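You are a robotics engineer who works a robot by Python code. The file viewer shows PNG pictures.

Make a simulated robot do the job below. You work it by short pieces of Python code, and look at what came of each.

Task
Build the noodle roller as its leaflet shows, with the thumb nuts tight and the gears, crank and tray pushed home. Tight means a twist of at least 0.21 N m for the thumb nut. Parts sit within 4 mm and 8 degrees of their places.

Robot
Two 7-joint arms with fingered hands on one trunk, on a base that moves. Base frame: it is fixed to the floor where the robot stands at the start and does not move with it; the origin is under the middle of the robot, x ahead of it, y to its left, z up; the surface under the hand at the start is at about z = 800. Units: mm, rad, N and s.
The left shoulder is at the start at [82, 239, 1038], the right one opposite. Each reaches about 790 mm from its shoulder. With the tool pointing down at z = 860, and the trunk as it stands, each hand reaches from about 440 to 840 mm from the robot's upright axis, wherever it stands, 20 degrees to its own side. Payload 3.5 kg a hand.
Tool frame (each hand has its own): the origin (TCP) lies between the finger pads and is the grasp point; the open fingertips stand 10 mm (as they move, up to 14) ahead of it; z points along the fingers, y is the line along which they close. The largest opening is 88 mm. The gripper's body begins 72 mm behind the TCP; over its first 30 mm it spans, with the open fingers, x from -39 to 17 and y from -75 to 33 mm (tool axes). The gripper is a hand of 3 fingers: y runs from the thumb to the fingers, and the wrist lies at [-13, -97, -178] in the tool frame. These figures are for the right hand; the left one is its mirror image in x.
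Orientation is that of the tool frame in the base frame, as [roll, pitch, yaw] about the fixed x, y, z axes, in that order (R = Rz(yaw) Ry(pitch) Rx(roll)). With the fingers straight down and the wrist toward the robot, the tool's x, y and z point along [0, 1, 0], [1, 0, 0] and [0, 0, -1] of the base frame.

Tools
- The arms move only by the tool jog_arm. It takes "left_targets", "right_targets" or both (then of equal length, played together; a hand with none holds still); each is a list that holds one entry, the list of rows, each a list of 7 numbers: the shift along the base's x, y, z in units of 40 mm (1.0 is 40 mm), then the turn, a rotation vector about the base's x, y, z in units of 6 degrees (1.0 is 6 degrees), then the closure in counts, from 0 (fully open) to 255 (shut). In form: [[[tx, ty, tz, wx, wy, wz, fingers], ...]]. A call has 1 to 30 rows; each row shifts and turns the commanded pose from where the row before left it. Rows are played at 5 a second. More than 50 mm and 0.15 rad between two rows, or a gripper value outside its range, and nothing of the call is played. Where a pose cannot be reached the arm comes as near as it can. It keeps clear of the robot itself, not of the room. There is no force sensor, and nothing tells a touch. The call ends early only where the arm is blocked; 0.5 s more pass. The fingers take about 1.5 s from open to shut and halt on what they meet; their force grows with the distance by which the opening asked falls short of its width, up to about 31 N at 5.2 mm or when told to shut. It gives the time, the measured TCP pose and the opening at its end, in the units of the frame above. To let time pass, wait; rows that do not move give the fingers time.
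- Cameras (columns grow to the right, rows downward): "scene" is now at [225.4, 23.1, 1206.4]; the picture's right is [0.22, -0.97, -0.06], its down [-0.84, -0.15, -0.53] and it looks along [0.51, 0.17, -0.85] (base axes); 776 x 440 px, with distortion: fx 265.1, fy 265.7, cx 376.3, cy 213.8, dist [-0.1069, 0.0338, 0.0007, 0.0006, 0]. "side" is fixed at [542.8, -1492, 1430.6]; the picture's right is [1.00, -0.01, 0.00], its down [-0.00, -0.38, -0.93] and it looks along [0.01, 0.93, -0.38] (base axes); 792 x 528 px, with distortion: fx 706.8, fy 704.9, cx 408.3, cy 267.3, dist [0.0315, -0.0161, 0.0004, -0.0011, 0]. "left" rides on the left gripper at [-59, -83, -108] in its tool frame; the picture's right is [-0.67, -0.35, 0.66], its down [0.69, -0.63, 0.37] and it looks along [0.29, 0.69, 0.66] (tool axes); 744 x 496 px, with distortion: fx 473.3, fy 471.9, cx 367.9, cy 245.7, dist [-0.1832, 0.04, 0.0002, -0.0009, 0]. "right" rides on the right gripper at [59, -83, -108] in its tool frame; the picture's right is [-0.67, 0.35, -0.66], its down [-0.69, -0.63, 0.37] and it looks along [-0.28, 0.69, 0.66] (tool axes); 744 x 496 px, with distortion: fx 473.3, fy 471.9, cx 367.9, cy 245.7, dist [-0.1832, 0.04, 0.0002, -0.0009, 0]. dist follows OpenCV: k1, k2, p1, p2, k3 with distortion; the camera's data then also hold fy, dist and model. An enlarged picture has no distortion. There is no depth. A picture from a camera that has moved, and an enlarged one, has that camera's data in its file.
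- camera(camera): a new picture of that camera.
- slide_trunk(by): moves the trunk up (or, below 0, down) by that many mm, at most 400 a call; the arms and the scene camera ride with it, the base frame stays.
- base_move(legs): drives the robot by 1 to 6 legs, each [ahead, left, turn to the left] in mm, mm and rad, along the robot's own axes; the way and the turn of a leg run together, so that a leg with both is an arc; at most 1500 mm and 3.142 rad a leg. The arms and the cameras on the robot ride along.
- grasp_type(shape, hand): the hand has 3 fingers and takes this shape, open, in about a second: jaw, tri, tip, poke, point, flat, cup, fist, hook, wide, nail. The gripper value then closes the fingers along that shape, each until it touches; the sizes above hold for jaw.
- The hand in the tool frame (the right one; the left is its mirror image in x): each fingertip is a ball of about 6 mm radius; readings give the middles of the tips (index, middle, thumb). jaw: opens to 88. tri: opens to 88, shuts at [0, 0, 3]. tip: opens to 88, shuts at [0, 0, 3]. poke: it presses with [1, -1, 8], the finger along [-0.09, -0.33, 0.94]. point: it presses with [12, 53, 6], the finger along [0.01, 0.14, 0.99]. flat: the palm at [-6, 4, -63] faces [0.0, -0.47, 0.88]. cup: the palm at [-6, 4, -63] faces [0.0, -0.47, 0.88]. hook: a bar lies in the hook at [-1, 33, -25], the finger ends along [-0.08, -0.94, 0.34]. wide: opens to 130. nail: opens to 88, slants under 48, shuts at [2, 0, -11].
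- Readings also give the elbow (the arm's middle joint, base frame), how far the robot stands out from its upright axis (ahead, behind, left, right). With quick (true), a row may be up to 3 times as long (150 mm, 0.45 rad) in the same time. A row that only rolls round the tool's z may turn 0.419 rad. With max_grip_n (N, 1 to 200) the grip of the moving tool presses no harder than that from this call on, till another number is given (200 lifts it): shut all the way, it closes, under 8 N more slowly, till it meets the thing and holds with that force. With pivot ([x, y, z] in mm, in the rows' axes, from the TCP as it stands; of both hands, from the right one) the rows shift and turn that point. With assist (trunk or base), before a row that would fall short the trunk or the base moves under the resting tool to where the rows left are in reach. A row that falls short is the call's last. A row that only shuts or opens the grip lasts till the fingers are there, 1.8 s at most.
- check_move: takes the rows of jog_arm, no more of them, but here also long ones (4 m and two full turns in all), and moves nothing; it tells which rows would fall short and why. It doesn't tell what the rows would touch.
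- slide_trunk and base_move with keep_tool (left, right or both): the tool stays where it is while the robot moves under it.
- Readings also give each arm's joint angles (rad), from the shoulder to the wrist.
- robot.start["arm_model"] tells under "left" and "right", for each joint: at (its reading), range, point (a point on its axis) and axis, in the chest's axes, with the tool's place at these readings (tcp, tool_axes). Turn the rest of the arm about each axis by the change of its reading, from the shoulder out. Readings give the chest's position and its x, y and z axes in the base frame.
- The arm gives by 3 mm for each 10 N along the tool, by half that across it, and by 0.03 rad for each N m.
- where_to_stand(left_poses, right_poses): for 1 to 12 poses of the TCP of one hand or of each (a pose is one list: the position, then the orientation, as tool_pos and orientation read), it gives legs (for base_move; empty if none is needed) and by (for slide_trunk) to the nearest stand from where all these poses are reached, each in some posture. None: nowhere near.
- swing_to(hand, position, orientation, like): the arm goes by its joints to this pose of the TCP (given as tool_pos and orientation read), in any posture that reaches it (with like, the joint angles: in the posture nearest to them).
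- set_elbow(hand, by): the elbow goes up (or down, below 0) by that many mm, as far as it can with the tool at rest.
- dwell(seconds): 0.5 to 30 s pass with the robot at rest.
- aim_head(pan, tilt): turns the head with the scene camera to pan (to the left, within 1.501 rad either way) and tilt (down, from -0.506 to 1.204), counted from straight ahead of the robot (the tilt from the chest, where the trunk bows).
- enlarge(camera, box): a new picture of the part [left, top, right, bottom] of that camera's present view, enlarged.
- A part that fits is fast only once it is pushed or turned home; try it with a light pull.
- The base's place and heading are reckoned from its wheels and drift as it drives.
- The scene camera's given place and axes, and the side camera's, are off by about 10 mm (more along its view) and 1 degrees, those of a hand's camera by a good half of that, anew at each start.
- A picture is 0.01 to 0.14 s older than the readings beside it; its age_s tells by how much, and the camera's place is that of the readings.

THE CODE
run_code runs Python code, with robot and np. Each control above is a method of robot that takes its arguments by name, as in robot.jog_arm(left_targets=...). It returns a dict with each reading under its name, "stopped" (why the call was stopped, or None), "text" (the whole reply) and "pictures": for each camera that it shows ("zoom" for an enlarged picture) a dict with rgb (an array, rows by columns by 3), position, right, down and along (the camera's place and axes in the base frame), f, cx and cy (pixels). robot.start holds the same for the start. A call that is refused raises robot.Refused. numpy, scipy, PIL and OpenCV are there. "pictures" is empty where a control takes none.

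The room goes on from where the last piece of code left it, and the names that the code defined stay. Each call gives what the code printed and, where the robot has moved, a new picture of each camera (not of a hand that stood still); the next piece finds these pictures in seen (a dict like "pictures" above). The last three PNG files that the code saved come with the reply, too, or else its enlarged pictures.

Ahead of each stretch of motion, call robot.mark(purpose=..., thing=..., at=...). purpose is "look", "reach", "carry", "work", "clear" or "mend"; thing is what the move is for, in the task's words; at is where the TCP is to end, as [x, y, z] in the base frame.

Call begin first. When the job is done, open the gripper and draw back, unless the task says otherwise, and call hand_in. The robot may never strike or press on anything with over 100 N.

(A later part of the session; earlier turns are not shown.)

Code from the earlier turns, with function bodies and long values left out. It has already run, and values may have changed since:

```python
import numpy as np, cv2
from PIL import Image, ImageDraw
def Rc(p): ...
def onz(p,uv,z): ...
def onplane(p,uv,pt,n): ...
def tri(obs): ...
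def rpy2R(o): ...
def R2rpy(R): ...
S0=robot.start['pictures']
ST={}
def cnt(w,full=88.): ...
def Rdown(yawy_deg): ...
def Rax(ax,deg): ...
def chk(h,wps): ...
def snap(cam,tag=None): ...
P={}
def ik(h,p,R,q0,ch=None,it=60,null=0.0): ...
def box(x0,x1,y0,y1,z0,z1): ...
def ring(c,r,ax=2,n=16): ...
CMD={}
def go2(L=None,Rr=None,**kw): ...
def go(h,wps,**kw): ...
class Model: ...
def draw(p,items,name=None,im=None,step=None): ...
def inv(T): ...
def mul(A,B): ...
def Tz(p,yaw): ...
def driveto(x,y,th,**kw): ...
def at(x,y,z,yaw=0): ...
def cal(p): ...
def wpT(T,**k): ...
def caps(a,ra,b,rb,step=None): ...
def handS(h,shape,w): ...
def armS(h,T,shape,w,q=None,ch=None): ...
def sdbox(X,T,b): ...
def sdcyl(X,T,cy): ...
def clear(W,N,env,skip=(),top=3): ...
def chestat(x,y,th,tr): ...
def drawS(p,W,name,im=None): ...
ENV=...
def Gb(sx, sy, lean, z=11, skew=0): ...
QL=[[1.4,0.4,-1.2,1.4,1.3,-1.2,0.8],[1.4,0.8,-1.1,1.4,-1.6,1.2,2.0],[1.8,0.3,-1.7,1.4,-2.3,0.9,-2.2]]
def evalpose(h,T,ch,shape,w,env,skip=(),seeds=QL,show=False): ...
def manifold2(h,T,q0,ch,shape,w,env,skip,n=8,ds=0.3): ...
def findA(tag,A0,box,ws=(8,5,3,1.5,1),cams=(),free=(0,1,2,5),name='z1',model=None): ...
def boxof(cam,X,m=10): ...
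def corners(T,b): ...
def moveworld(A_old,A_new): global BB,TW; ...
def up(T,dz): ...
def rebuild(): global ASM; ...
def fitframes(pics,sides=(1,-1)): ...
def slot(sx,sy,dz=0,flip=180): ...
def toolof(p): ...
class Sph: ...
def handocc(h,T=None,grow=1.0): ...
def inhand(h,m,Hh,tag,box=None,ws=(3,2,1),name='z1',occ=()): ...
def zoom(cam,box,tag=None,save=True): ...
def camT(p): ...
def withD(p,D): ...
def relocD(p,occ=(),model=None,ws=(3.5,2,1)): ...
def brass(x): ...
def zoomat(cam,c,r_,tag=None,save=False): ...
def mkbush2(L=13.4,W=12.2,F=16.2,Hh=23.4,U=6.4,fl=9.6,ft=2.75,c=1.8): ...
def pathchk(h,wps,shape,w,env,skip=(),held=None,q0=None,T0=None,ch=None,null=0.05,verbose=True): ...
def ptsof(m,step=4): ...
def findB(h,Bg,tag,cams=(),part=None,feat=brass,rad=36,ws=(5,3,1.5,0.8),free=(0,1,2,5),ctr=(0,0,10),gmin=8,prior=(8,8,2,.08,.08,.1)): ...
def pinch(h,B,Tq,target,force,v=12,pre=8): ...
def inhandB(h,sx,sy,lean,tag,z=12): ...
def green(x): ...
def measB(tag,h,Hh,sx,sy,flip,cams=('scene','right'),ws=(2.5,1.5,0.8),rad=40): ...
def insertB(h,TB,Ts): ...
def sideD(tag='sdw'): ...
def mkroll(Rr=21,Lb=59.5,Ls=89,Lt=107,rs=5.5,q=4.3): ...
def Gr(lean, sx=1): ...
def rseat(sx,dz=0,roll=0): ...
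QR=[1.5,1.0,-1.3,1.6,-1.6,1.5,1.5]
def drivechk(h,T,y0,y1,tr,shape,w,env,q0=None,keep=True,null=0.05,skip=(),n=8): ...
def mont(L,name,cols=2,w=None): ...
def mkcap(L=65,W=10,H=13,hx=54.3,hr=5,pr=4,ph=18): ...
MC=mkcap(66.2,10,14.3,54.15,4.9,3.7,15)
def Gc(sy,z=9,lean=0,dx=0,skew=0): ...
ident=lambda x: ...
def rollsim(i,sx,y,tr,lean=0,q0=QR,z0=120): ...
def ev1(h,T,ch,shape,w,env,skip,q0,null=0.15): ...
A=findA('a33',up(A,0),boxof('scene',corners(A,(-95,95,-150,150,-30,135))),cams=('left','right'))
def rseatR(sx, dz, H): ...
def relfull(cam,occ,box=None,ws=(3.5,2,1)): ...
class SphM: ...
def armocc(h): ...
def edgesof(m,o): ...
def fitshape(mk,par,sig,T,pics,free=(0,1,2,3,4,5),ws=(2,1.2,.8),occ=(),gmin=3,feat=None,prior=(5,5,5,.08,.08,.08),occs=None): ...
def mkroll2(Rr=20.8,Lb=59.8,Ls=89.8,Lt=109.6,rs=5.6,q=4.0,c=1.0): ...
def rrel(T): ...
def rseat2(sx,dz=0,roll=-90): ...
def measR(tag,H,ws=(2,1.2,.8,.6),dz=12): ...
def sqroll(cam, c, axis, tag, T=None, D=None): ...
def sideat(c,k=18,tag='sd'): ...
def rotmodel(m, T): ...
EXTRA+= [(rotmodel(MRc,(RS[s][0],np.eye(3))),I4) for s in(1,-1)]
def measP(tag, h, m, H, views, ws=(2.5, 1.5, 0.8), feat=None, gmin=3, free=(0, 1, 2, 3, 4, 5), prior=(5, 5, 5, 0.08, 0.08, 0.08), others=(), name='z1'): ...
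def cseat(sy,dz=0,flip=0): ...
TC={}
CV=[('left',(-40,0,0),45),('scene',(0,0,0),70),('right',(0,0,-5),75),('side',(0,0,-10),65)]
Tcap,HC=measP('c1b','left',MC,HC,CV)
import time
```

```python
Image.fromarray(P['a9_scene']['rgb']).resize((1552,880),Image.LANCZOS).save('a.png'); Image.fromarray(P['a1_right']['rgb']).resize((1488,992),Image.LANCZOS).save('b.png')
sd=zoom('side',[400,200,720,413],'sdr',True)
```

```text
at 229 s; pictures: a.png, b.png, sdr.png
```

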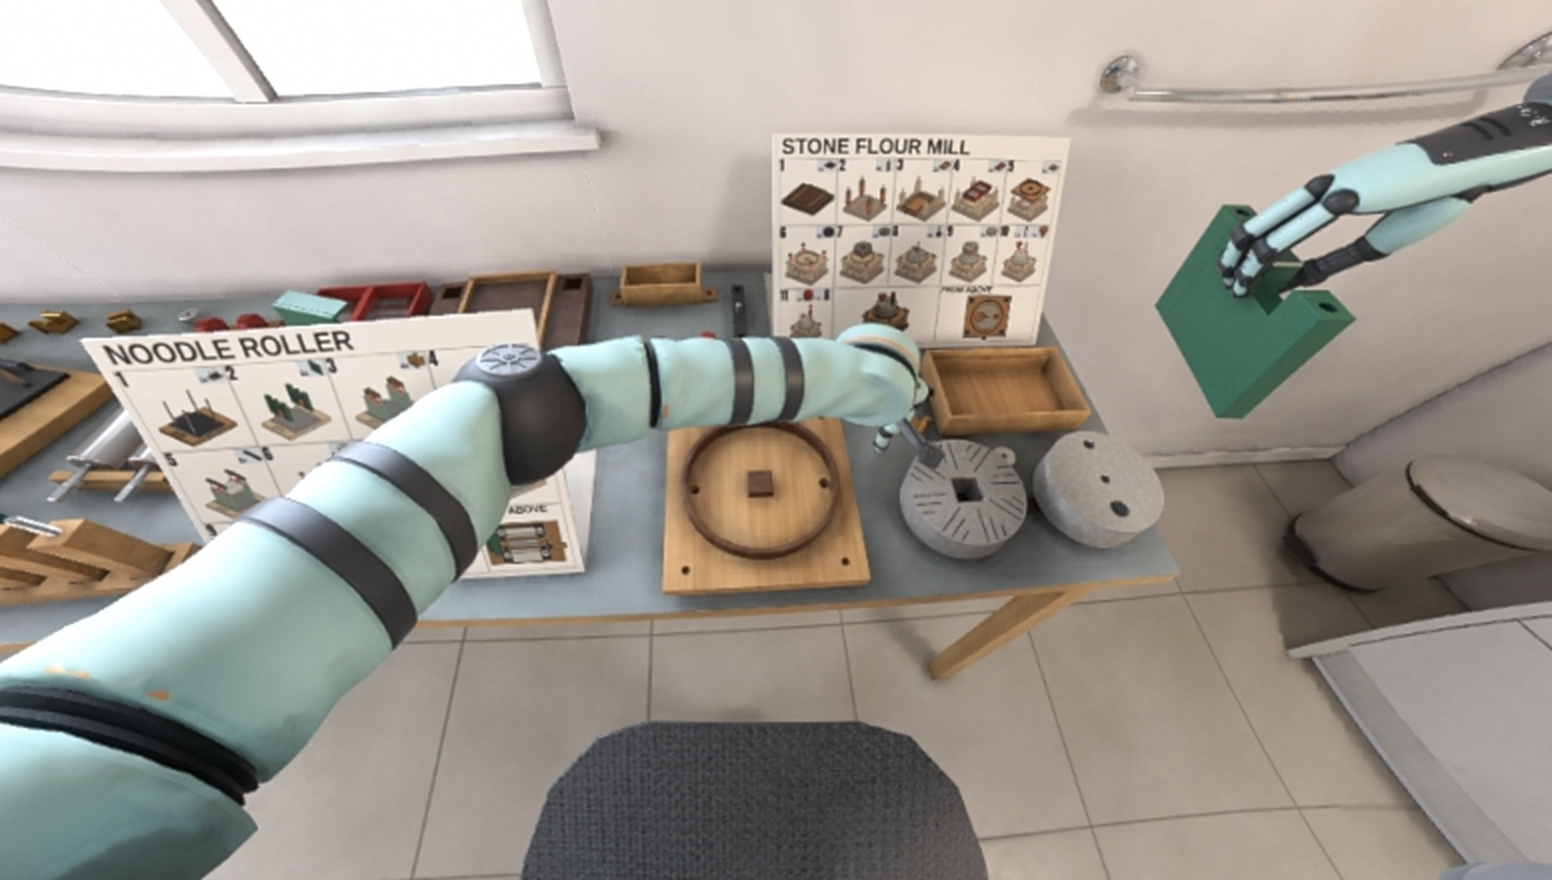

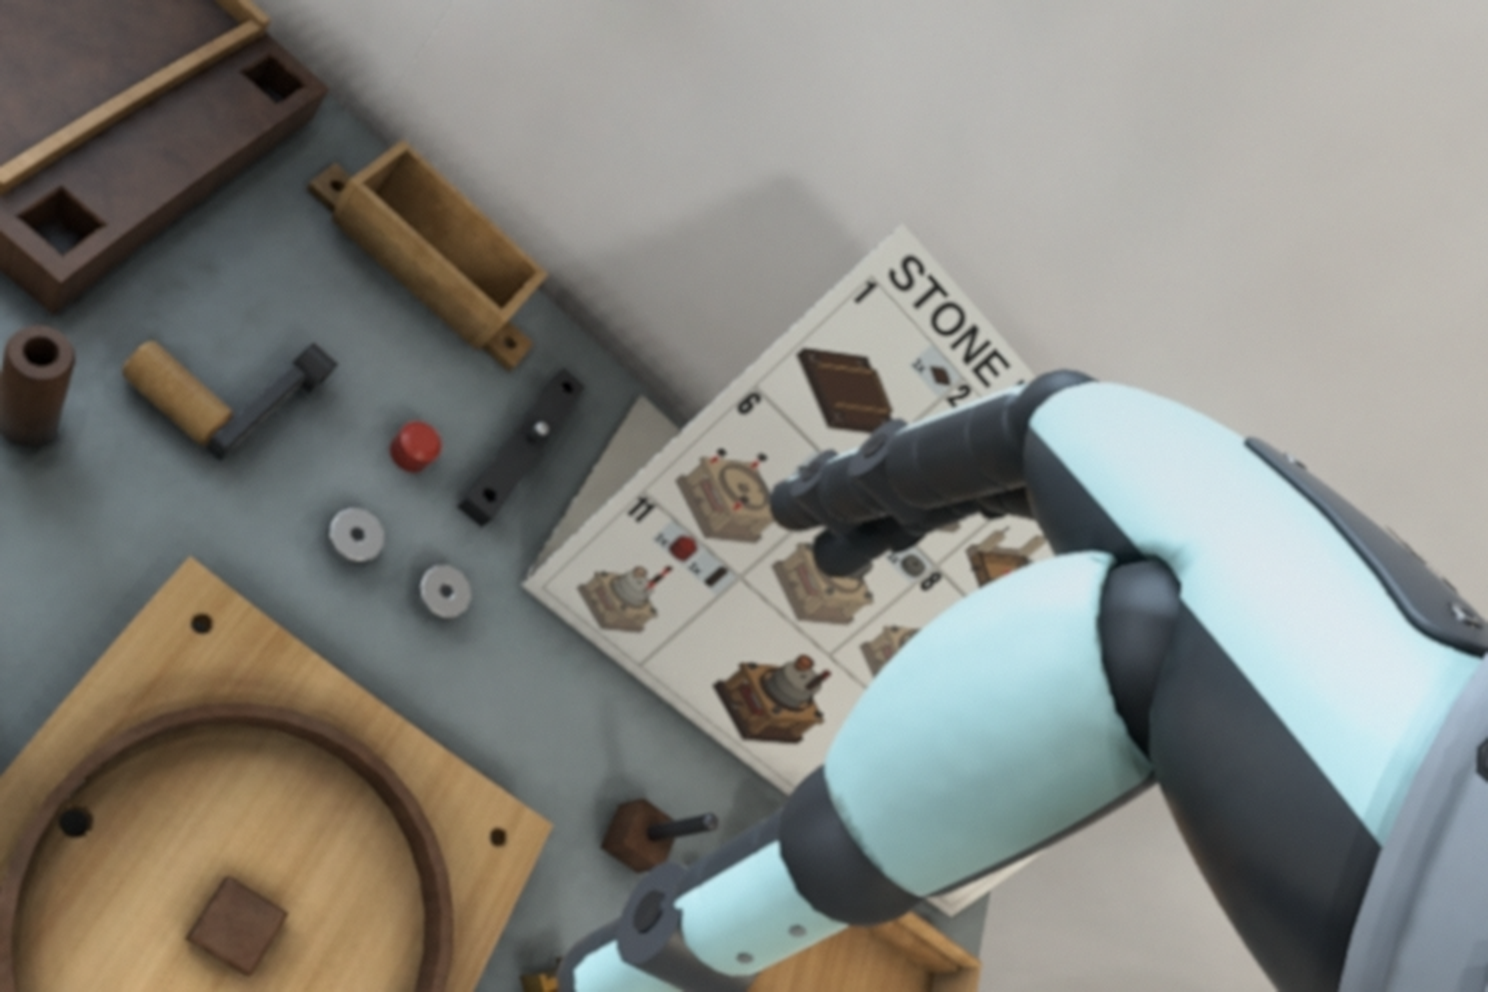

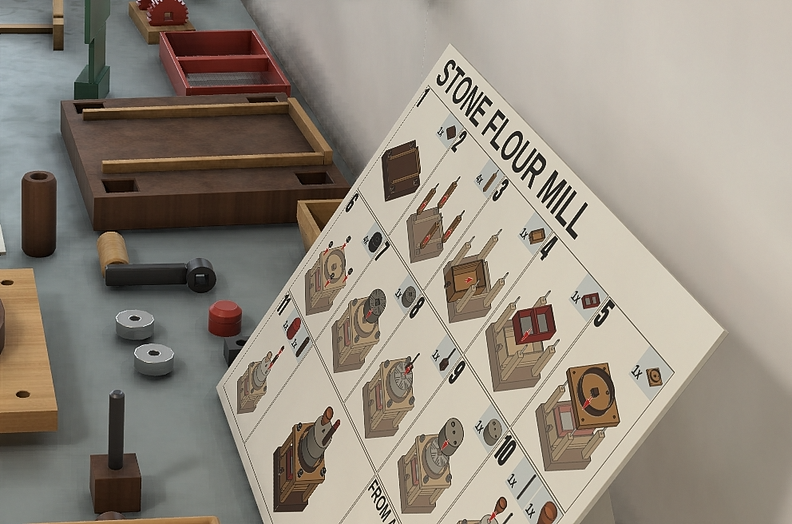

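```python
sd=zoom('side',[270,370,470,503],'sdn',True)
Image.fromarray(P['a9_scene']['rgb'][190:300,430:600]).resize((1360,880),Image.LANCZOS).save('a.png')
Image.fromarray(P['a14_r']['rgb']).resize((1488,992),Image.LANCZOS).save('b.png')
```

```text
at 229 s; pictures: sdn.png, a.png, b.png
```

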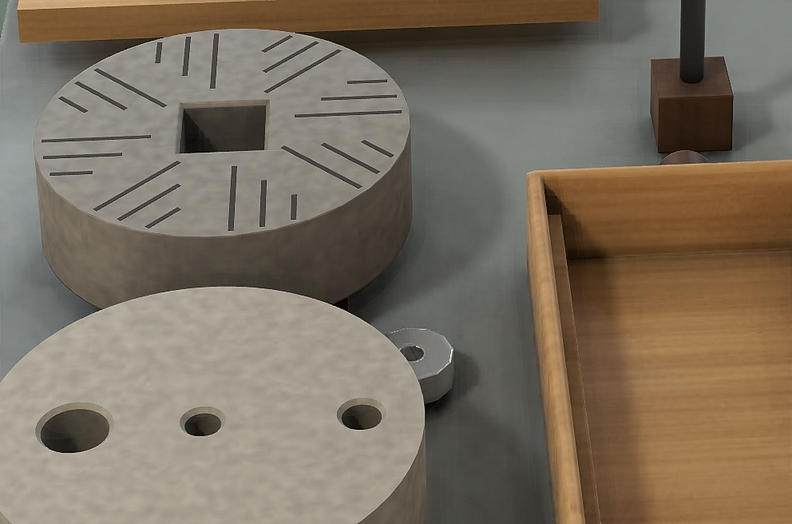

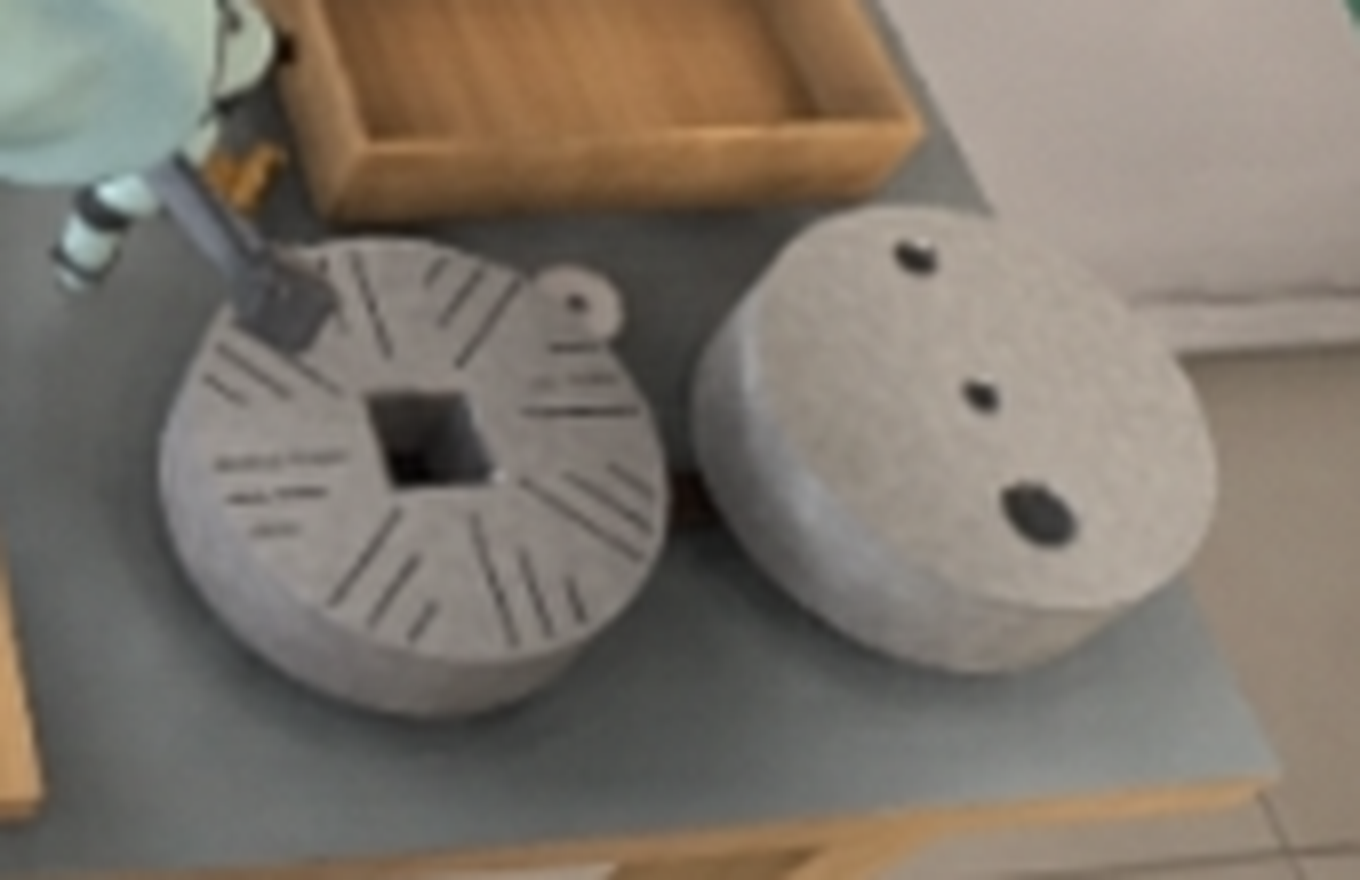

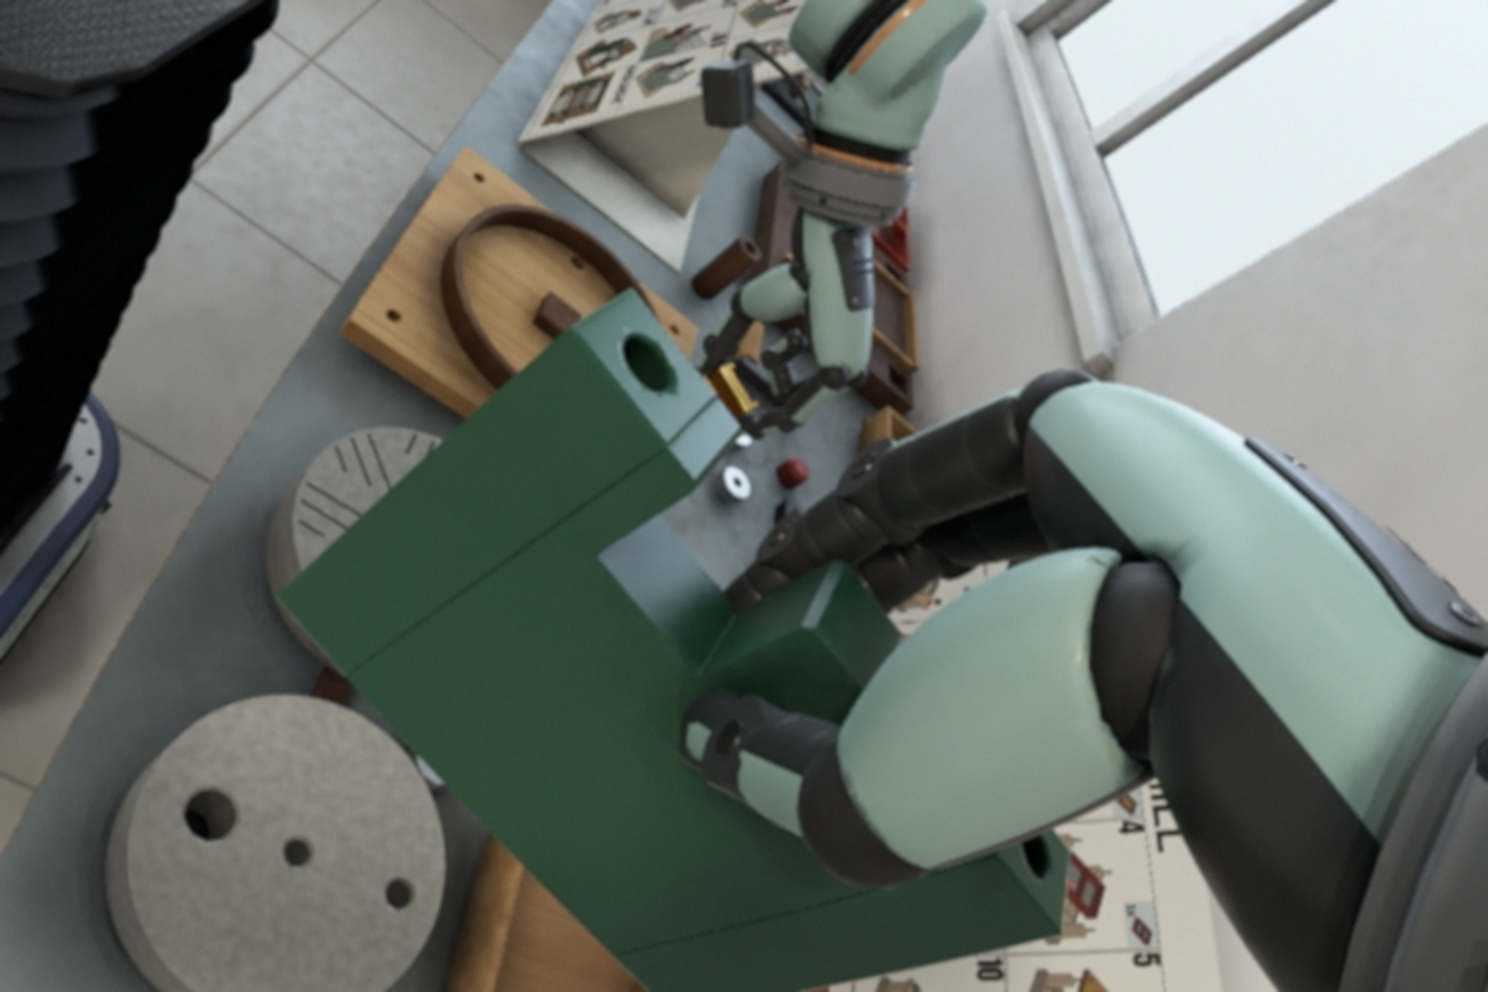

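```python
s9=cal(P['a9_scene']); r1=cal(P['a1_right']); r14=cal(P['a14_r']); sdr=cal(P['sdr']); sdn=cal(P['sdn'])
h2=lambda *a:(a[0]/2,a[1]/2); c8=lambda *a:(430+a[0]/8-.44,190+a[1]/8-.44)
def T_(n,*o): X,e=tri(list(o)); print(n,X.round(0),e); return X
T_('nutA',(r1,h2(357,534)),(sdr,(134,319))); T_('nutB',(r1,h2(446,591)),(sdr,(153,353))); T_('redcap',(r1,h2(416,445)),(sdr,(225,308)))
T_('tube',(r1,h2(42,350)),(sdr,(39,175))); T_('spin',(r1,h2(711,822)),(sdr,(116,393)))
T_('nutC',(s9,c8(576,302)),(sdn,(411,353))); T_('stone1',(s9,c8(430,440)),(sdn,(223,127))); T_('stone2',(s9,c8(981,396)),(sdn,(202,420)),(r14,h2(296,851)))
T_('drawerFL',(s9,c8(362,150)),(sdn,(530,172))); print('drawerFR',onz(s9,c8(920,125),850).round())
T_('mleafTL',(s9,h2(773,134)),(sdr,(450,44)),(r1,h2(903,226))); T_('mleafTR',(s9,h2(1070,139)),(sdr,(726,332))); T_('mleafBL',(sdr,(219,387)),(r1,h2(524,584)))
print('mleaf base BL',onz(r1,h2(641,398),803).round())
print('cap2',[onz(r1,h2(*u),814).round() for u in((567,386),(489,495))])
print('hopper',[onz(r1,h2(*u),808).round() for u in((337,184),(510,343))],[onz(r1,h2(*u),845).round() for u in((403,143),(546,270),(498,321),(349,188))])
T_('hopFL',(r1,h2(349,188)),(sdr,(298,201)))
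print('crank',[onz(r1,h2(*u),812).round() for u in((140,358),(215,432),(318,366))])
print('plate',[onz(s9,h2(*u),820).round() for u in((664,592),(870,582),(838,420),(670,425))], 'millbase',[onz(r1,h2(*u),835).round() for u in((60,281),(325,90))])
print('leaflet R edge', onz(s9,h2(586,572),803).round(), onz(s9,h2(534,311),1063).round(), onz(s9,h2(81,339),1063).round())
print('white thing',[onz(s9,h2(*u),z).round() for u,z in(((1286,652),0),((1286,652),100),((1286,652),400),((1470,866),0),((1550,602),0))],'table corner',onz(s9,h2(1178,574),800).round(),'sill end',onplane(s9,h2(598,130),[880,-100,0],[1,.078,0]).round())
```

```text
nutA [ 636. -283.  814.] [0.2, 0.2]
nutB [ 647. -340.  815.] [0.1, 0.1]
redcap [ 706. -273.  816.] [2.2, 2.2]
tube [ 564. -128.  871.] [0.1, 0.1]
spin [ 608. -515.  880.] [0.3, 0.3]
nutC [ 502. -674.  814.] [1.1, 1.1]
stone1 [ 428. -593.  854.] [0.2, 0.2]
stone2 [ 440. -767.  859.] [1.0, 0.7, 0.9]
drawerFL [ 544. -602.  840.] [0.8, 0.8]
drawerFR [ 552. -795.  850.]
mleafTL [ 840. -365. 1064.] [1.0, 0.5, 0.9]
mleafTR [ 869. -782. 1063.] [1.1, 1.1]
mleafBL [ 692. -375.  805.] [0.6, 0.6]
mleaf base BL [ 879. -364.  803.]
cap2 [array([ 824., -317.,  814.]), array([ 715., -324.,  814.])]
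hopper [array([ 811., -120.,  808.]), array([ 820., -270.,  808.])] [array([ 843., -131.,  845.]), array([ 855., -252.,  845.]), array([ 792., -255.,  845.]), array([ 782., -137.,  845.])]
hopFL [ 782. -137.  848.] [2.3, 2.3]
crank [array([ 625., -140.,  812.]), array([ 624., -194.,  812.]), array([ 699., -203.,  812.])]
plate [array([ 316., -247.,  820.]), array([ 330., -473.,  820.]), array([ 552., -456.,  820.]), array([ 540., -232.,  820.])] millbase [array([612., -92., 835.]), array([836., -71., 835.])]
leaflet R edge [ 343. -152.  803.] [ 492. -139. 1063.] [ 456.  284. 1063.]
white thing [array([  412., -1776.,     0.]), array([  392., -1673.,   100.]), array([  331., -1362.,   400.]), array([   18., -1862.,     0.]), array([  569., -2554.,     0.])] table corner [ 341. -861.  800.] sill end [ 882. -120. 1050.]
at 229 s; pictures: none, as the robot has not moved
```

```python
def cylM(r,h): return Model([],ring([0,0,h],r,2,24),[(2,(0,0,0),r,0,h)])
def boxM(*b): return Model([b],box(*b))
def board(BL,TL,TR,th=8):
    BL,TL,TR=map(lambda a:np.array(a,float),(BL,TL,TR)); ez=TL-BL; ey=TL-TR; Lz=np.linalg.norm(ez); Ly=np.linalg.norm(ey); ez/=Lz; ey-=ez*(ey@ez); ey/=np.linalg.norm(ey)
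    return boxM(0,th,-Ly,0,0,Lz),(BL,np.array([np.cross(ey,ez),ey,ez]).T)
ENV['leaflet']=board((312,275,803),(456,284,1063),(492,-139,1063))
ENV['mleaf']=board((692,-375,805),(840,-365,1064),(869,-782,1063))
ENV['sill']=(boxM(-3,50,-945,30,1025,1053),ENV['sill'][1])
for k,(x,y,r_0,h_0) in dict(nutA=(636,-283,15.5,14),nutB=(647,-340,15.5,14),nutC=(502,-674,15.5,14),redcap=(706,-273,13,20),tube=(564,-128,15,71),mspin=(608,-515,20,80),stone1=(428,-593,76,55),stone2=(440,-767,73,59)).items(): ENV[k]=(cylM(r_0,h_0),Tz([x,y,800],0))
ENV['drawer']=(boxM(0,145,-197,0,0,46),Tz([542,-600,800],3)); ENV['plate']=(boxM(0,226,-228,0,0,42),Tz([316,-245,800],3.7)); ENV['mbase']=(boxM(0,226,0,226,0,50),Tz([612,-92,800],5))
ENV['hopper']=(boxM(-32,32,-88,88,0,47),Tz([816,-195,800],3.7)); ENV['crank']=(boxM(-12,88,-12,68,0,24),Tz([624,-200,800],0))
C2=Tz([769.5,-320.5,800],3.7); ENV['cap2']=(MC,C2)
for k in('Rb','Rf'): del ENV[k]
bx=lambda y:-9+(728-y)*.078
SK2=[('table',['itip','ttip','index','mtip','middle']),('cap2',['itip','ttip','index','mtip','middle','thumb'])]
for y in(-520,-580,-640):
  for tr in(0,16,50):
    ch=chestat(bx(y),y,.078,tr)
    for lean in(0,-15,-30):
        print(y,tr,lean,ev1('left',mul(C2,Gc(-1,9.5,lean)),ch,'jaw',30,ENV,SK2,[1.6,.5,-1.,1.,2,-1.3,-.3],null=.1))
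```

```text
-520 0 0 X
-520 0 -15 m0.84 ez959 leaflet:upper:-38 mleaf:palm:18
-520 0 -30 m1.02 ez945 leaflet:upper:-54 mleaf:middle:14
-520 16 0 X
-520 16 -15 m0.83 ez971 leaflet:upper:-28 mleaf:palm:18
-520 16 -30 m1.02 ez955 leaflet:forearm:-52 mleaf:middle:14
-520 50 0 X
-520 50 -15 m0.58 ez1005 leaflet:upper:7 mleaf:palm:18
-520 50 -30 m1.01 ez976 leaflet:forearm:-36 mleaf:middle:14
-580 0 0 X
-580 0 -15 m0.77 ez960 leaflet:upper:-3 mleaf:palm:18
-580 0 -30 m0.91 ez943 leaflet:upper:-39 mleaf:middle:14
-580 16 0 X
-580 16 -15 m0.78 ez973 leaflet:upper:9 mleaf:palm:18
-580 16 -30 m0.92 ez953 leaflet:upper:-28 mleaf:middle:14
-580 50 0 X
-580 50 -15 m0.51 ez1009 mleaf:palm:18 table:thumb:19
-580 50 -30 m0.94 ez975 leaflet:forearm:-2 mleaf:middle:14
-640 0 0 X
-640 0 -15 m0.72 ez965 mleaf:palm:18 table:thumb:19
-640 0 -30 m0.82 ez942 leaflet:upper:2 mleaf:middle:14
-640 16 0 X
-640 16 -15 m0.65 ez980 mleaf:palm:18 table:thumb:19
-640 16 -30 m0.83 ez953 leaflet:upper:14 mleaf:middle:14
-640 50 0 X
-640 50 -15 m0.18 ez1039 mleaf:palm:18 table:thumb:19
-640 50 -30 m0.86 ez977 mleaf:middle:14 table:thumb:17
at 229 s; pictures: none, as the robot has not moved
```

```python
def Gn(hd,z=8.5,lean=0,skew=0):
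    R=Rdown(hd); R=Rax(R[:,1],-lean)@R; R=Rax(R[:,0],skew)@R
    return np.array([0,0,z])-2.7*R[:,2],R
ch=chestat(bx(-640),-640,.078,16); NC=ENV['nutC'][1]
envn={k:ENV[k] for k in('stone1','stone2','drawer','mleaf','mspin','plate')}
for hd in range(-30,230,15):
    T=mul(NC,Gn(hd)); W,N=armS('right',T,'jaw',40); out=[]
    for s in(QL[0],QR):
        q,e,m,el=ik('right',T[0],T[1],s,ch,it=40,null=.15); out.append('X' if e>1 else 'm%.2f %s'%(m,q.round(1)))
    print(hd,clear(W,N,envn,(),2),out)
```

```text
-30 [(-8.2, 'stone1', 'thumb'), (3.8, 'drawer', 'middle')] ['X', 'X']
-15 [(-3.6, 'drawer', 'middle'), (-3.3, 'stone1', 'thumb')] ['X', 'X']
0 [(-8.2, 'drawer', 'middle'), (4.1, 'stone1', 'thumb')] ['m0.10 [ 1.7  0.8 -1.5  2.4  1.5 -2.1  2.8]', 'X']
15 [(-9.9, 'drawer', 'middle'), (5.7, 'stone2', 'thumb')] ['m0.06 [ 1.4  0.8 -1.3  2.5  1.3 -2.1  2.3]', 'X']
30 [(-8.5, 'drawer', 'middle'), (-0.9, 'stone2', 'thumb')] ['m0.05 [ 1.3  0.9 -1.2  2.5  1.2 -1.8  1.9]', 'X']
45 [(-5.0, 'stone2', 'thumb'), (-4.1, 'drawer', 'middle')] ['m0.07 [ 1.2  1.  -1.1  2.4  1.2 -1.5  1.5]', 'X']
60 [(-5.9, 'stone2', 'thumb'), (3.1, 'drawer', 'middle')] ['m0.13 [ 1.2  1.1 -1.1  2.4  1.3 -1.3  1. ]', 'm0.02 [ 0.8  0.7 -0.6  2.4 -2.8  1.8  2.9]']
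75 [(-3.4, 'stone2', 'thumb'), (7.4, 'stone1', 'index')] ['m0.20 [ 1.2  1.1 -1.1  2.3  1.5 -1.1  0.6]', 'm0.22 [ 0.9  0.8 -0.7  2.3 -2.5  1.6  2.8]']
90 [(0.0, 'stone1', 'index'), (2.1, 'stone2', 'thumb')] ['m0.30 [ 1.2  1.1 -1.1  2.2  1.7 -1.1  0.2]', 'm0.30 [ 1.2  1.  -1.   2.2 -2.1  1.2  2.7]']
105 [(-5.4, 'stone1', 'index'), (9.3, 'stone2', 'thumb')] ['m0.40 [ 1.3  1.  -1.   2.1  2.  -1.2 -0.2]', 'm0.40 [ 1.3  1.1 -1.2  2.1 -1.8  1.1  2.3]']
120 [(-13.0, 'stone1', 'middle'), (17.3, 'stone2', 'thumb')] ['m0.50 [ 1.3  1.  -1.   2.   2.2 -1.4 -0.4]', 'm0.50 [ 1.4  1.  -1.2  2.  -1.6  1.2  1.9]']
135 [(-18.9, 'stone1', 'middle'), (11.7, 'drawer', 'thumb')] ['m0.52 [ 1.3  0.9 -1.   1.9  2.3 -1.6 -0.6]', 'm0.60 [ 1.5  1.  -1.3  1.9 -1.5  1.4  1.6]']
150 [(-19.7, 'stone1', 'middle'), (6.0, 'drawer', 'thumb')] ['m0.37 [ 1.4  0.8 -1.1  1.8  2.5 -1.7 -0.8]', 'm0.68 [ 1.6  0.9 -1.3  1.8 -1.5  1.5  1.3]']
165 [(-15.5, 'stone1', 'middle'), (2.2, 'drawer', 'thumb')] ['m0.25 [ 1.5  0.8 -1.2  1.8  2.6 -1.9 -0.9]', 'm0.76 [ 1.6  0.8 -1.4  1.8 -1.5  1.7  1. ]']
180 [(-7.2, 'stone1', 'middle'), (0.6, 'drawer', 'thumb')] ['m0.15 [ 1.6  0.7 -1.3  1.7  2.7 -2.  -1.1]', 'm0.81 [ 1.7  0.7 -1.5  1.7 -1.5  1.8  0.7]']
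195 [(1.3, 'drawer', 'thumb'), (3.2, 'stone1', 'middle')] ['m0.08 [ 1.7  0.7 -1.4  1.7  2.8 -2.  -1.3]', 'm0.85 [ 1.8  0.7 -1.6  1.7 -1.5  1.9  0.5]']
210 [(-0.6, 'stone2', 'index'), (4.2, 'drawer', 'thumb')] ['m0.05 [ 1.8  0.6 -1.5  1.7  2.8 -2.1 -1.5]', 'm0.86 [ 1.9  0.6 -1.7  1.7 -1.6  1.9  0.2]']
225 [(-8.6, 'stone2', 'middle'), (9.2, 'drawer', 'thumb')] ['m0.06 [ 1.9  0.6 -1.6  1.7  2.8 -2.1 -1.7]', 'm0.80 [ 2.   0.6 -1.8  1.7 -1.6  2.   0. ]']
at 229 s; pictures: none, as the robot has not moved
```

```python
def relpose(ahead,left,z,R,base=None):
    x,y,th=base or ST['robot x, y, heading']; return np.array([x+ahead*np.cos(th)-left*np.sin(th),y+ahead*np.sin(th)+left*np.cos(th),z]),R
Rl=mul(C2,Gc(-1,9,-15))[1]
TLc=relpose(560,220,1110,Rax([0,0,1],10)@Rl); TRc=relpose(470,-200,1110,Rdown(150))
wl=[dict(d=[0,0,-1]),dict(g=cnt(30),gnow=True),dict(d=[0,0,45],v=22),dict(d=[0,30,50]),wpT(TLc)]
ql,_=pathchk('left',wl,'jaw',30,ENV); qr,_=pathchk('right',[wpT(TRc)],'jaw',40,ENV)
print('L'); drivechk('left',TLc,827,-640,16,'jaw',30,ENV,q0=ql,keep=False,null=0,n=14); print('R'); drivechk('right',TRc,827,-640,16,'jaw',40,ENV,q0=qr,keep=False,null=0,n=14)
chk('left',wl); chk('right',[wpT(TRc)]);
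```

```text
wp 0 [530. 715. 946.] (1.5, 'asm', 'ttip')  m 0.62 e 0 [ 1.79  0.26 -0.92  0.99  2.24 -1.57 -0.3 ] [ 378. 1031. 1053.]
  wp 1 [530. 715. 946.] (1.5, 'asm', 'ttip')  m 0.63 e 0 [ 1.78  0.25 -0.91  0.99  2.23 -1.57 -0.3 ] [ 378. 1030. 1052.]
  wp 2 [530. 715. 991.] (13.1, 'asm', 'ttip')  m 0.58 e 0 [ 1.86  0.25 -0.86  0.94  2.29 -1.67 -0.24] [ 377. 1022. 1077.]
  wp 3 [ 530.  745. 1041.] (51.1, 'asm', 'itip')  m 0.49 e 0 [ 1.91  0.32 -0.78  0.96  2.37 -1.81 -0.16] [ 377. 1038. 1099.]
  wp 4 [ 523. 1091. 1110.] (80.5, 'asm', 'itip')  m 0.38 e 0 [ 1.6   1.2  -0.52  1.53  2.49 -1.94 -0.05] [ 275. 1290. 1103.]
  wp 0 [ 467.  666. 1110.] (127.5, 'asm', 'mtip')  m 0.44 e 0 [ 2.35  1.16 -1.72  1.34 -1.33  2.43  0.47] [ 330.  463. 1230.]
L
  y 827 m 0.38 e 0 [ 1.61  1.19 -0.52  1.52  2.48 -1.94 -0.05] [ 276. 1290. 1103.] [(235.8, 'asm', 'itip'), (241.9, 'table', 'upper')]
  y 714 m 0.38 e 0 [ 1.61  1.19 -0.52  1.52  2.48 -1.94 -0.05] [ 284. 1177. 1103.] [(159.9, 'asm', 'itip'), (215.3, 'tray', 'upper')]
  y 601 m 0.38 e 0 [ 1.61  1.19 -0.52  1.52  2.48 -1.94 -0.05] [ 293. 1064. 1103.] [(140.2, 'asm', 'ttip'), (201.4, 'tray', 'upper')]
  y 488 m 0.38 e 0 [ 1.61  1.19 -0.52  1.52  2.48 -1.94 -0.05] [ 302.  951. 1103.] [(139.3, 'asm', 'itip'), (159.3, 'spindle', 'upper')]
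  y 376 m 0.38 e 0 [ 1.61  1.19 -0.52  1.52  2.48 -1.94 -0.05] [ 311.  839. 1103.] [(117.1, 'spindle', 'upper'), (125.0, 'posts', 'upper')]
  y 263 m 0.38 e 0 [ 1.61  1.19 -0.52  1.52  2.48 -1.94 -0.05] [ 320.  726. 1103.] [(82.3, 'posts', 'upper'), (106.5, 'spindle', 'upper')]
  y 150 m 0.38 e 0 [ 1.61  1.19 -0.52  1.52  2.48 -1.94 -0.05] [ 328.  613. 1103.] [(75.0, 'posts', 'upper'), (112.9, 'spindle', 'upper')]
  y 37 m 0.38 e 0 [ 1.61  1.19 -0.52  1.52  2.48 -1.94 -0.05] [ 337.  500. 1103.] [(75.0, 'posts', 'upper'), (124.8, 'leaflet', 'itip')]
  y -76 m 0.38 e 0 [ 1.61  1.19 -0.52  1.52  2.48 -1.94 -0.05] [ 346.  387. 1103.] [(74.9, 'posts', 'upper'), (80.1, 'leaflet', 'forearm')]
  y -189 m 0.38 e 0 [ 1.61  1.19 -0.52  1.52  2.48 -1.94 -0.05] [ 355.  274. 1103.] [(49.9, 'leaflet', 'forearm'), (89.5, 'posts', 'upper')]
  y -301 m 0.38 e 0 [ 1.61  1.19 -0.52  1.52  2.48 -1.94 -0.05] [ 364.  162. 1103.] [(50.8, 'leaflet', 'forearm'), (136.2, 'posts', 'upper')]
  y -414 m 0.38 e 0 [ 1.61  1.19 -0.52  1.52  2.48 -1.94 -0.05] [ 372.   49. 1103.] [(51.7, 'leaflet', 'forearm'), (211.0, 'plate', 'upper')]
  y -527 m 0.38 e 0 [ 1.61  1.19 -0.52  1.52  2.48 -1.94 -0.05] [ 381.  -64. 1103.] [(52.6, 'leaflet', 'forearm'), (185.3, 'plate', 'upper')]
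  y -640 m 0.38 e 0 [ 1.61  1.19 -0.52  1.52  2.48 -1.94 -0.05] [ 390. -177. 1103.] [(58.8, 'leaflet', 'upper'), (181.2, 'mleaf', 'mtip')]
R
  y 827 m 0.42 e 0 [ 2.35  1.16 -1.73  1.33 -1.34  2.44  0.45] [ 328.  466. 1230.] [(130.7, 'posts', 'upper'), (140.9, 'asm', 'mtip')]
  y 714 m 0.42 e 0 [ 2.35  1.16 -1.73  1.33 -1.34  2.44  0.45] [ 336.  353. 1230.] [(130.6, 'posts', 'upper'), (160.6, 'leaflet', 'upper')]
  y 601 m 0.42 e 0 [ 2.35  1.16 -1.73  1.33 -1.34  2.44  0.45] [ 345.  240. 1230.] [(130.6, 'posts', 'upper'), (139.6, 'leaflet', 'forearm')]
  y 488 m 0.42 e 0 [ 2.35  1.16 -1.73  1.33 -1.34  2.44  0.45] [ 354.  127. 1230.] [(63.3, 'leaflet', 'itip'), (133.4, 'posts', 'upper')]
  y 376 m 0.42 e 0 [ 2.35  1.16 -1.73  1.33 -1.34  2.44  0.45] [ 363.   14. 1230.] [(42.0, 'leaflet', 'itip'), (169.1, 'posts', 'upper')]
  y 263 m 0.42 e 0 [ 2.35  1.16 -1.73  1.33 -1.34  2.44  0.45] [ 372.  -99. 1230.] [(42.9, 'leaflet', 'itip'), (215.7, 'guard', 'ttip')]
  y 150 m 0.42 e 0 [ 2.35  1.16 -1.73  1.33 -1.34  2.44  0.45] [ 380. -211. 1230.] [(43.9, 'leaflet', 'itip'), (242.8, 'table', 'upper')]
  y 37 m 0.42 e 0 [ 2.35  1.16 -1.73  1.33 -1.34  2.44  0.45] [ 389. -324. 1230.] [(44.8, 'leaflet', 'itip'), (219.4, 'plate', 'upper')]
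  y -76 m 0.42 e 0 [ 2.35  1.16 -1.73  1.33 -1.34  2.44  0.45] [ 398. -437. 1230.] [(87.9, 'leaflet', 'mtip'), (210.1, 'plate', 'upper')]
  y -189 m 0.42 e 0 [ 2.35  1.16 -1.73  1.33 -1.34  2.44  0.45] [ 407. -550. 1230.] [(189.2, 'leaflet', 'middle'), (209.3, 'plate', 'upper')]
  y -301 m 0.42 e 0 [ 2.35  1.16 -1.73  1.33 -1.34  2.44  0.45] [ 416. -663. 1230.] [(212.0, 'plate', 'upper'), (213.0, 'stone1', 'upper')]
  y -414 m 0.42 e 0 [ 2.35  1.16 -1.73  1.33 -1.34  2.44  0.45] [ 424. -776. 1230.] [(205.0, 'stone1', 'upper'), (225.0, 'stone2', 'upper')]
  y -527 m 0.42 e 0 [ 2.35  1.16 -1.73  1.33 -1.34  2.44  0.45] [ 433. -889. 1230.] [(203.2, 'stone2', 'upper'), (228.6, 'stone1', 'upper')]
  y -640 m 0.42 e 0 [ 2.35  1.16 -1.73  1.33 -1.34  2.44  0.45] [  442. -1001.  1230.] [(209.6, 'stone2', 'upper'), (242.7, 'table', 'upper')]
left 7 rows: every row is in reach
left fingertips at the last pose, as now bent (base frame): [[521.0, 1080.0, 1106.0], [535.0, 1083.0, 1110.0], [519.0, 1108.0, 1107.0]]
right 3 rows: every row is in reach
right fingertips at the last pose, as now bent (base frame): [[433.0, 681.0, 1107.0], [440.0, 693.0, 1107.0], [498.0, 649.0, 1107.0]]
at 229 s; pictures: scene, side
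```

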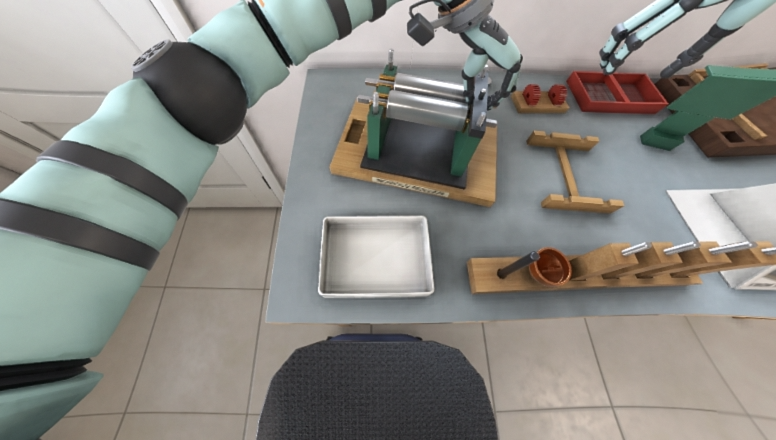

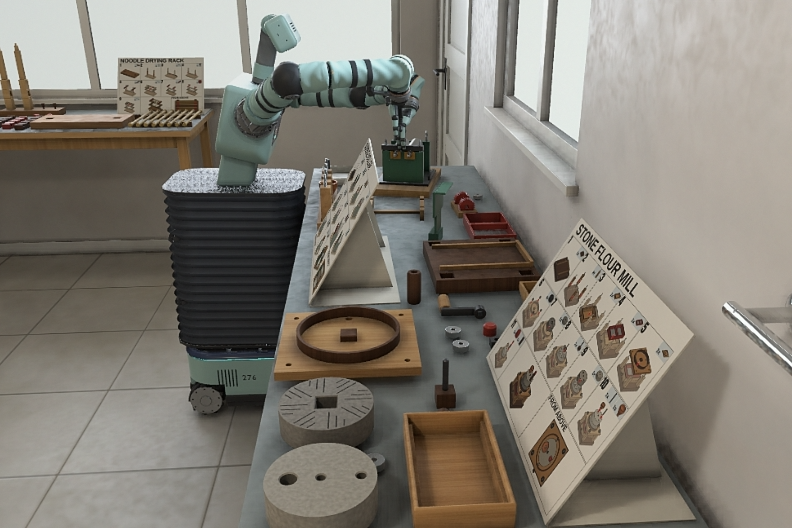

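```python
TLc=relpose(560,160,1115,Rax([0,0,1],10)@Rl); TRc=relpose(480,-220,1115,Rdown(120))
go('left',wl[:1],quiet=True)
robot.mark(purpose='clear',thing='cap',at=[530,715,990])
go('left',wl[1:3],quiet=True)
EXTRA.append((MC,mul(inv(A),cseat(-1,0)))); rebuild()
Image.fromarray(sideat(at(0,-85,105)[0],26)['rgb']).save('z2.png')
robot.mark(purpose='reach',thing='cap',at=[float(x) for x in C2[0]+[0,0,11]])
go2(L=[dict(d=[0,30,50]),wpT(TLc)],Rr=[wpT(TRc,g=cnt(38),n=9)])
print('L'); drivechk('left',CMD['left'],827,-640,16,'jaw',30,{k:ENV[k] for k in('leaflet','mleaf','sill')},keep=False,null=0,n=8); print('R'); drivechk('right',CMD['right'],827,-640,16,'jaw',40,{k:ENV[k] for k in('leaflet','mleaf','sill')},keep=False,null=0,n=8);
```

```text
left p [ 527.4 1032.6 1114.9] y [ 0.237 -0.972 -0.003] z [ 0.252  0.065 -0.966] w 32.1 q [ 1.77  1.16 -0.74  1.57  2.43 -1.76 -0.02] elb [ 285. 1273. 1136.]
right p [ 476.2  647.6 1114.5] y [-0.5    0.866 -0.002] z [ 0.003  0.    -1.   ] w 36.5 q [ 2.47  1.33 -1.9   1.46 -1.02  1.97  1.08] elb [ 287.  425. 1242.]
t 234.5 base [-17.4, 826.9, 0.081] chest [33.3, 829.7, 1057.9]
   left meas-cmd [-0.4  0.9 -0.1] [ 0.21 -0.02 -0.01]
   right meas-cmd [-2.6  1.1 -0.5] [ 0.01 -0.19 -0.  ]
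L
  y 827 m 0.44 e 0 [ 1.77  1.16 -0.74  1.55  2.43 -1.77 -0.03] [ 289. 1271. 1130.] [(301.0, 'sill', 'middle'), (707.3, 'leaflet', 'middle')]
  y 617 m 0.44 e 0 [ 1.77  1.16 -0.74  1.55  2.43 -1.77 -0.03] [ 305. 1061. 1130.] [(243.0, 'sill', 'mtip'), (504.4, 'leaflet', 'middle')]
  y 408 m 0.44 e 0 [ 1.77  1.16 -0.74  1.55  2.43 -1.77 -0.03] [ 322.  851. 1130.] [(243.0, 'sill', 'mtip'), (310.9, 'leaflet', 'middle')]
  y 198 m 0.44 e 0 [ 1.77  1.16 -0.74  1.55  2.43 -1.77 -0.03] [ 338.  642. 1130.] [(151.8, 'leaflet', 'itip'), (242.9, 'sill', 'mtip')]
  y -11 m 0.44 e 0 [ 1.77  1.16 -0.74  1.55  2.43 -1.77 -0.03] [ 354.  432. 1130.] [(111.4, 'leaflet', 'forearm'), (242.8, 'sill', 'mtip')]
  y -221 m 0.44 e 0 [ 1.77  1.16 -0.74  1.55  2.43 -1.77 -0.03] [ 371.  223. 1130.] [(56.5, 'leaflet', 'upper'), (242.8, 'sill', 'mtip')]
  y -430 m 0.44 e 0 [ 1.77  1.16 -0.74  1.55  2.43 -1.77 -0.03] [ 387.   13. 1130.] [(58.0, 'leaflet', 'upper'), (224.6, 'mleaf', 'mtip')]
  y -640 m 0.44 e 0 [ 1.77  1.16 -0.74  1.55  2.43 -1.77 -0.03] [ 403. -196. 1130.] [(69.7, 'leaflet', 'upper'), (183.2, 'mleaf', 'mtip')]
R
  y 827 m 0.50 e 0 [ 2.47  1.31 -1.9   1.41 -1.03  2.    1.05] [ 293.  430. 1239.] [(225.0, 'leaflet', 'upper'), (310.7, 'sill', 'ring')]
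  y 617 m 0.50 e 0 [ 2.47  1.31 -1.9   1.41 -1.03  2.    1.05] [ 309.  220. 1239.] [(141.7, 'leaflet', 'ttip'), (310.6, 'sill', 'ring')]
  y 408 m 0.50 e 0 [ 2.47  1.31 -1.9   1.41 -1.03  2.    1.05] [ 325.   11. 1239.] [(54.7, 'leaflet', 'itip'), (310.6, 'sill', 'ring')]
  y 198 m 0.50 e 0 [ 2.47  1.31 -1.9   1.41 -1.03  2.    1.05] [ 342. -199. 1239.] [(56.3, 'leaflet', 'itip'), (310.5, 'sill', 'ring')]
  y -11 m 0.50 e 0 [ 2.47  1.31 -1.9   1.41 -1.03  2.    1.05] [ 358. -408. 1239.] [(66.9, 'leaflet', 'itip'), (298.0, 'mleaf', 'ring')]
  y -221 m 0.50 e 0 [ 2.47  1.31 -1.9   1.41 -1.03  2.    1.05] [ 374. -618. 1239.] [(233.0, 'leaflet', 'middle'), (252.6, 'mleaf', 'ttip')]
  y -430 m 0.50 e 0 [ 2.47  1.31 -1.9   1.41 -1.03  2.    1.05] [ 391. -828. 1239.] [(251.4, 'mleaf', 'ttip'), (434.5, 'leaflet', 'middle')]
  y -640 m 0.50 e 0 [ 2.47  1.31 -1.9   1.41 -1.03  2.    1.05] [  407. -1037.  1239.] [(253.5, 'mleaf', 'ttip'), (641.5, 'leaflet', 'middle')]
at 235 s; pictures: scene, right, left, side, z2.png
```

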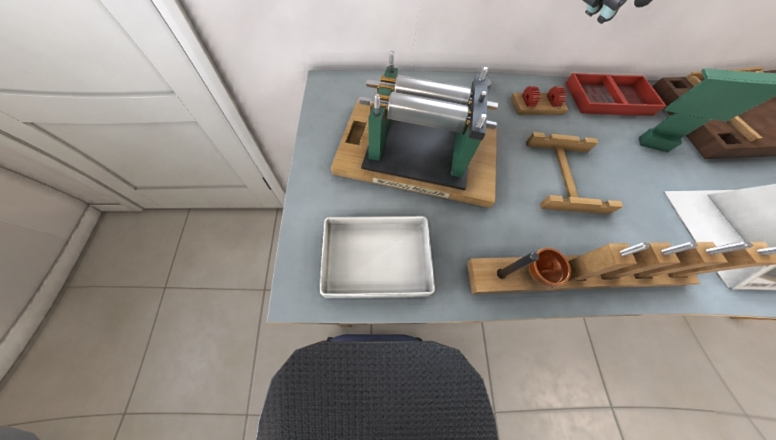

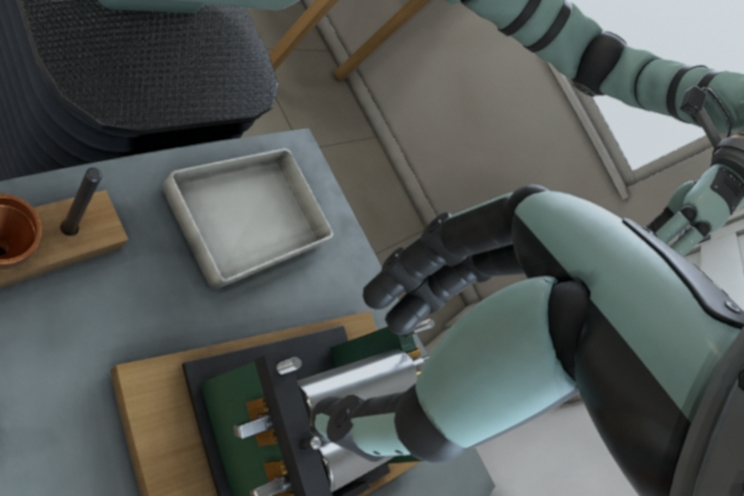

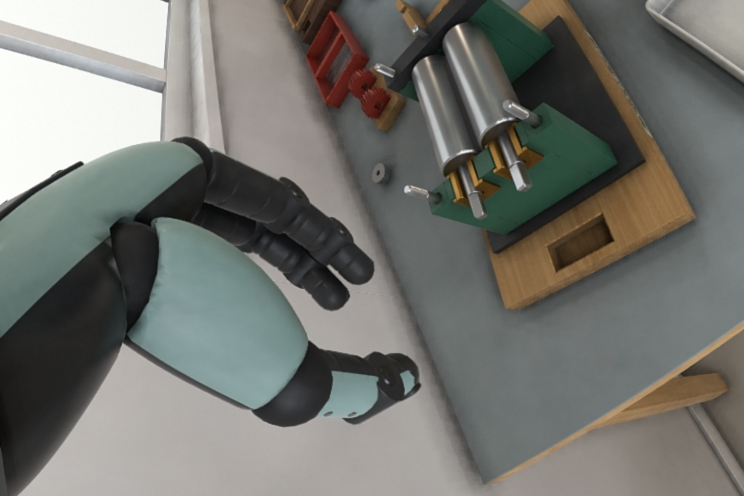

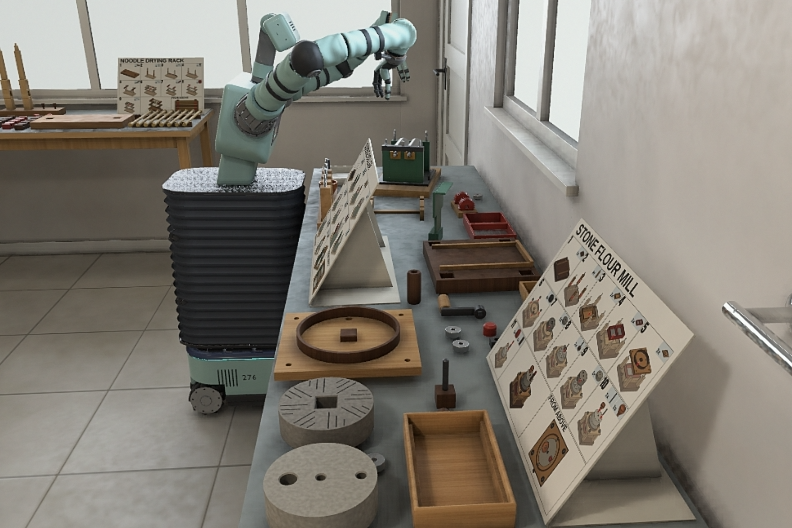

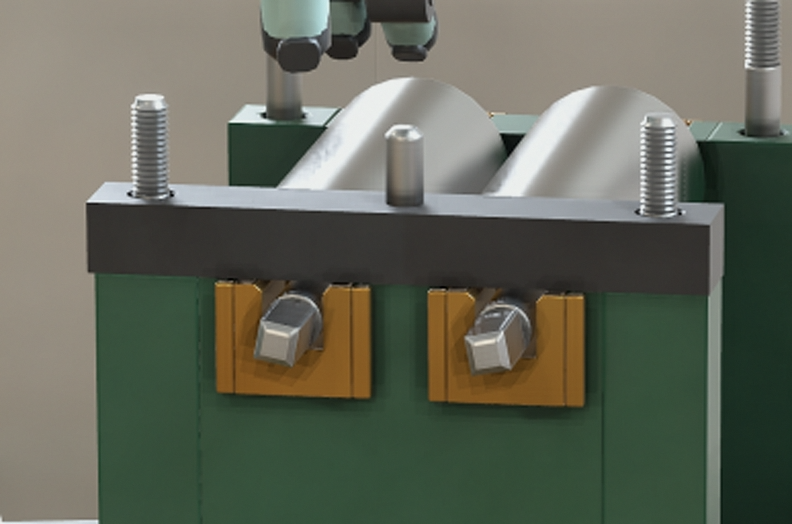

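```python
zoom('scene',[300,200,460,310],'tray_s',False); zoom('right',[150,135,350,300],'tray_r',False); A827=A
driveto(bx(-630)-8,-630,0.078)
s=snap('scene','sR'); Image.fromarray(s['rgb']).resize((1552,880),Image.LANCZOS).save('a.png')
draw(s,[ENV[k] for k in('nutA','nutB','nutC','stone1','stone2','drawer','mleaf','cap2','plate','hopper','leaflet')],step=1).resize((1552,880),Image.LANCZOS).save('b.png')
```

```text
left p [ 634.1 -386.4 1115.6] y [ 0.256 -0.967 -0.003] z [ 0.251  0.07  -0.965] w 32.1 q [ 1.77  1.16 -0.74  1.57  2.43 -1.76 -0.02] elb [ 386. -147. 1135.]
right p [ 590.7 -772.4 1113.2] y [-0.516  0.856 -0.001] z [ 0.005  0.002 -1.   ] w 36.5 q [ 2.47  1.33 -1.9   1.46 -1.02  1.97  1.08] elb [ 404. -996. 1242.]
t 241.6 base [94.2, -598.1, 0.099] chest [145.2, -598.3, 1057.7]
at 242 s; pictures: scene, right, left, side, a.png, b.png
```

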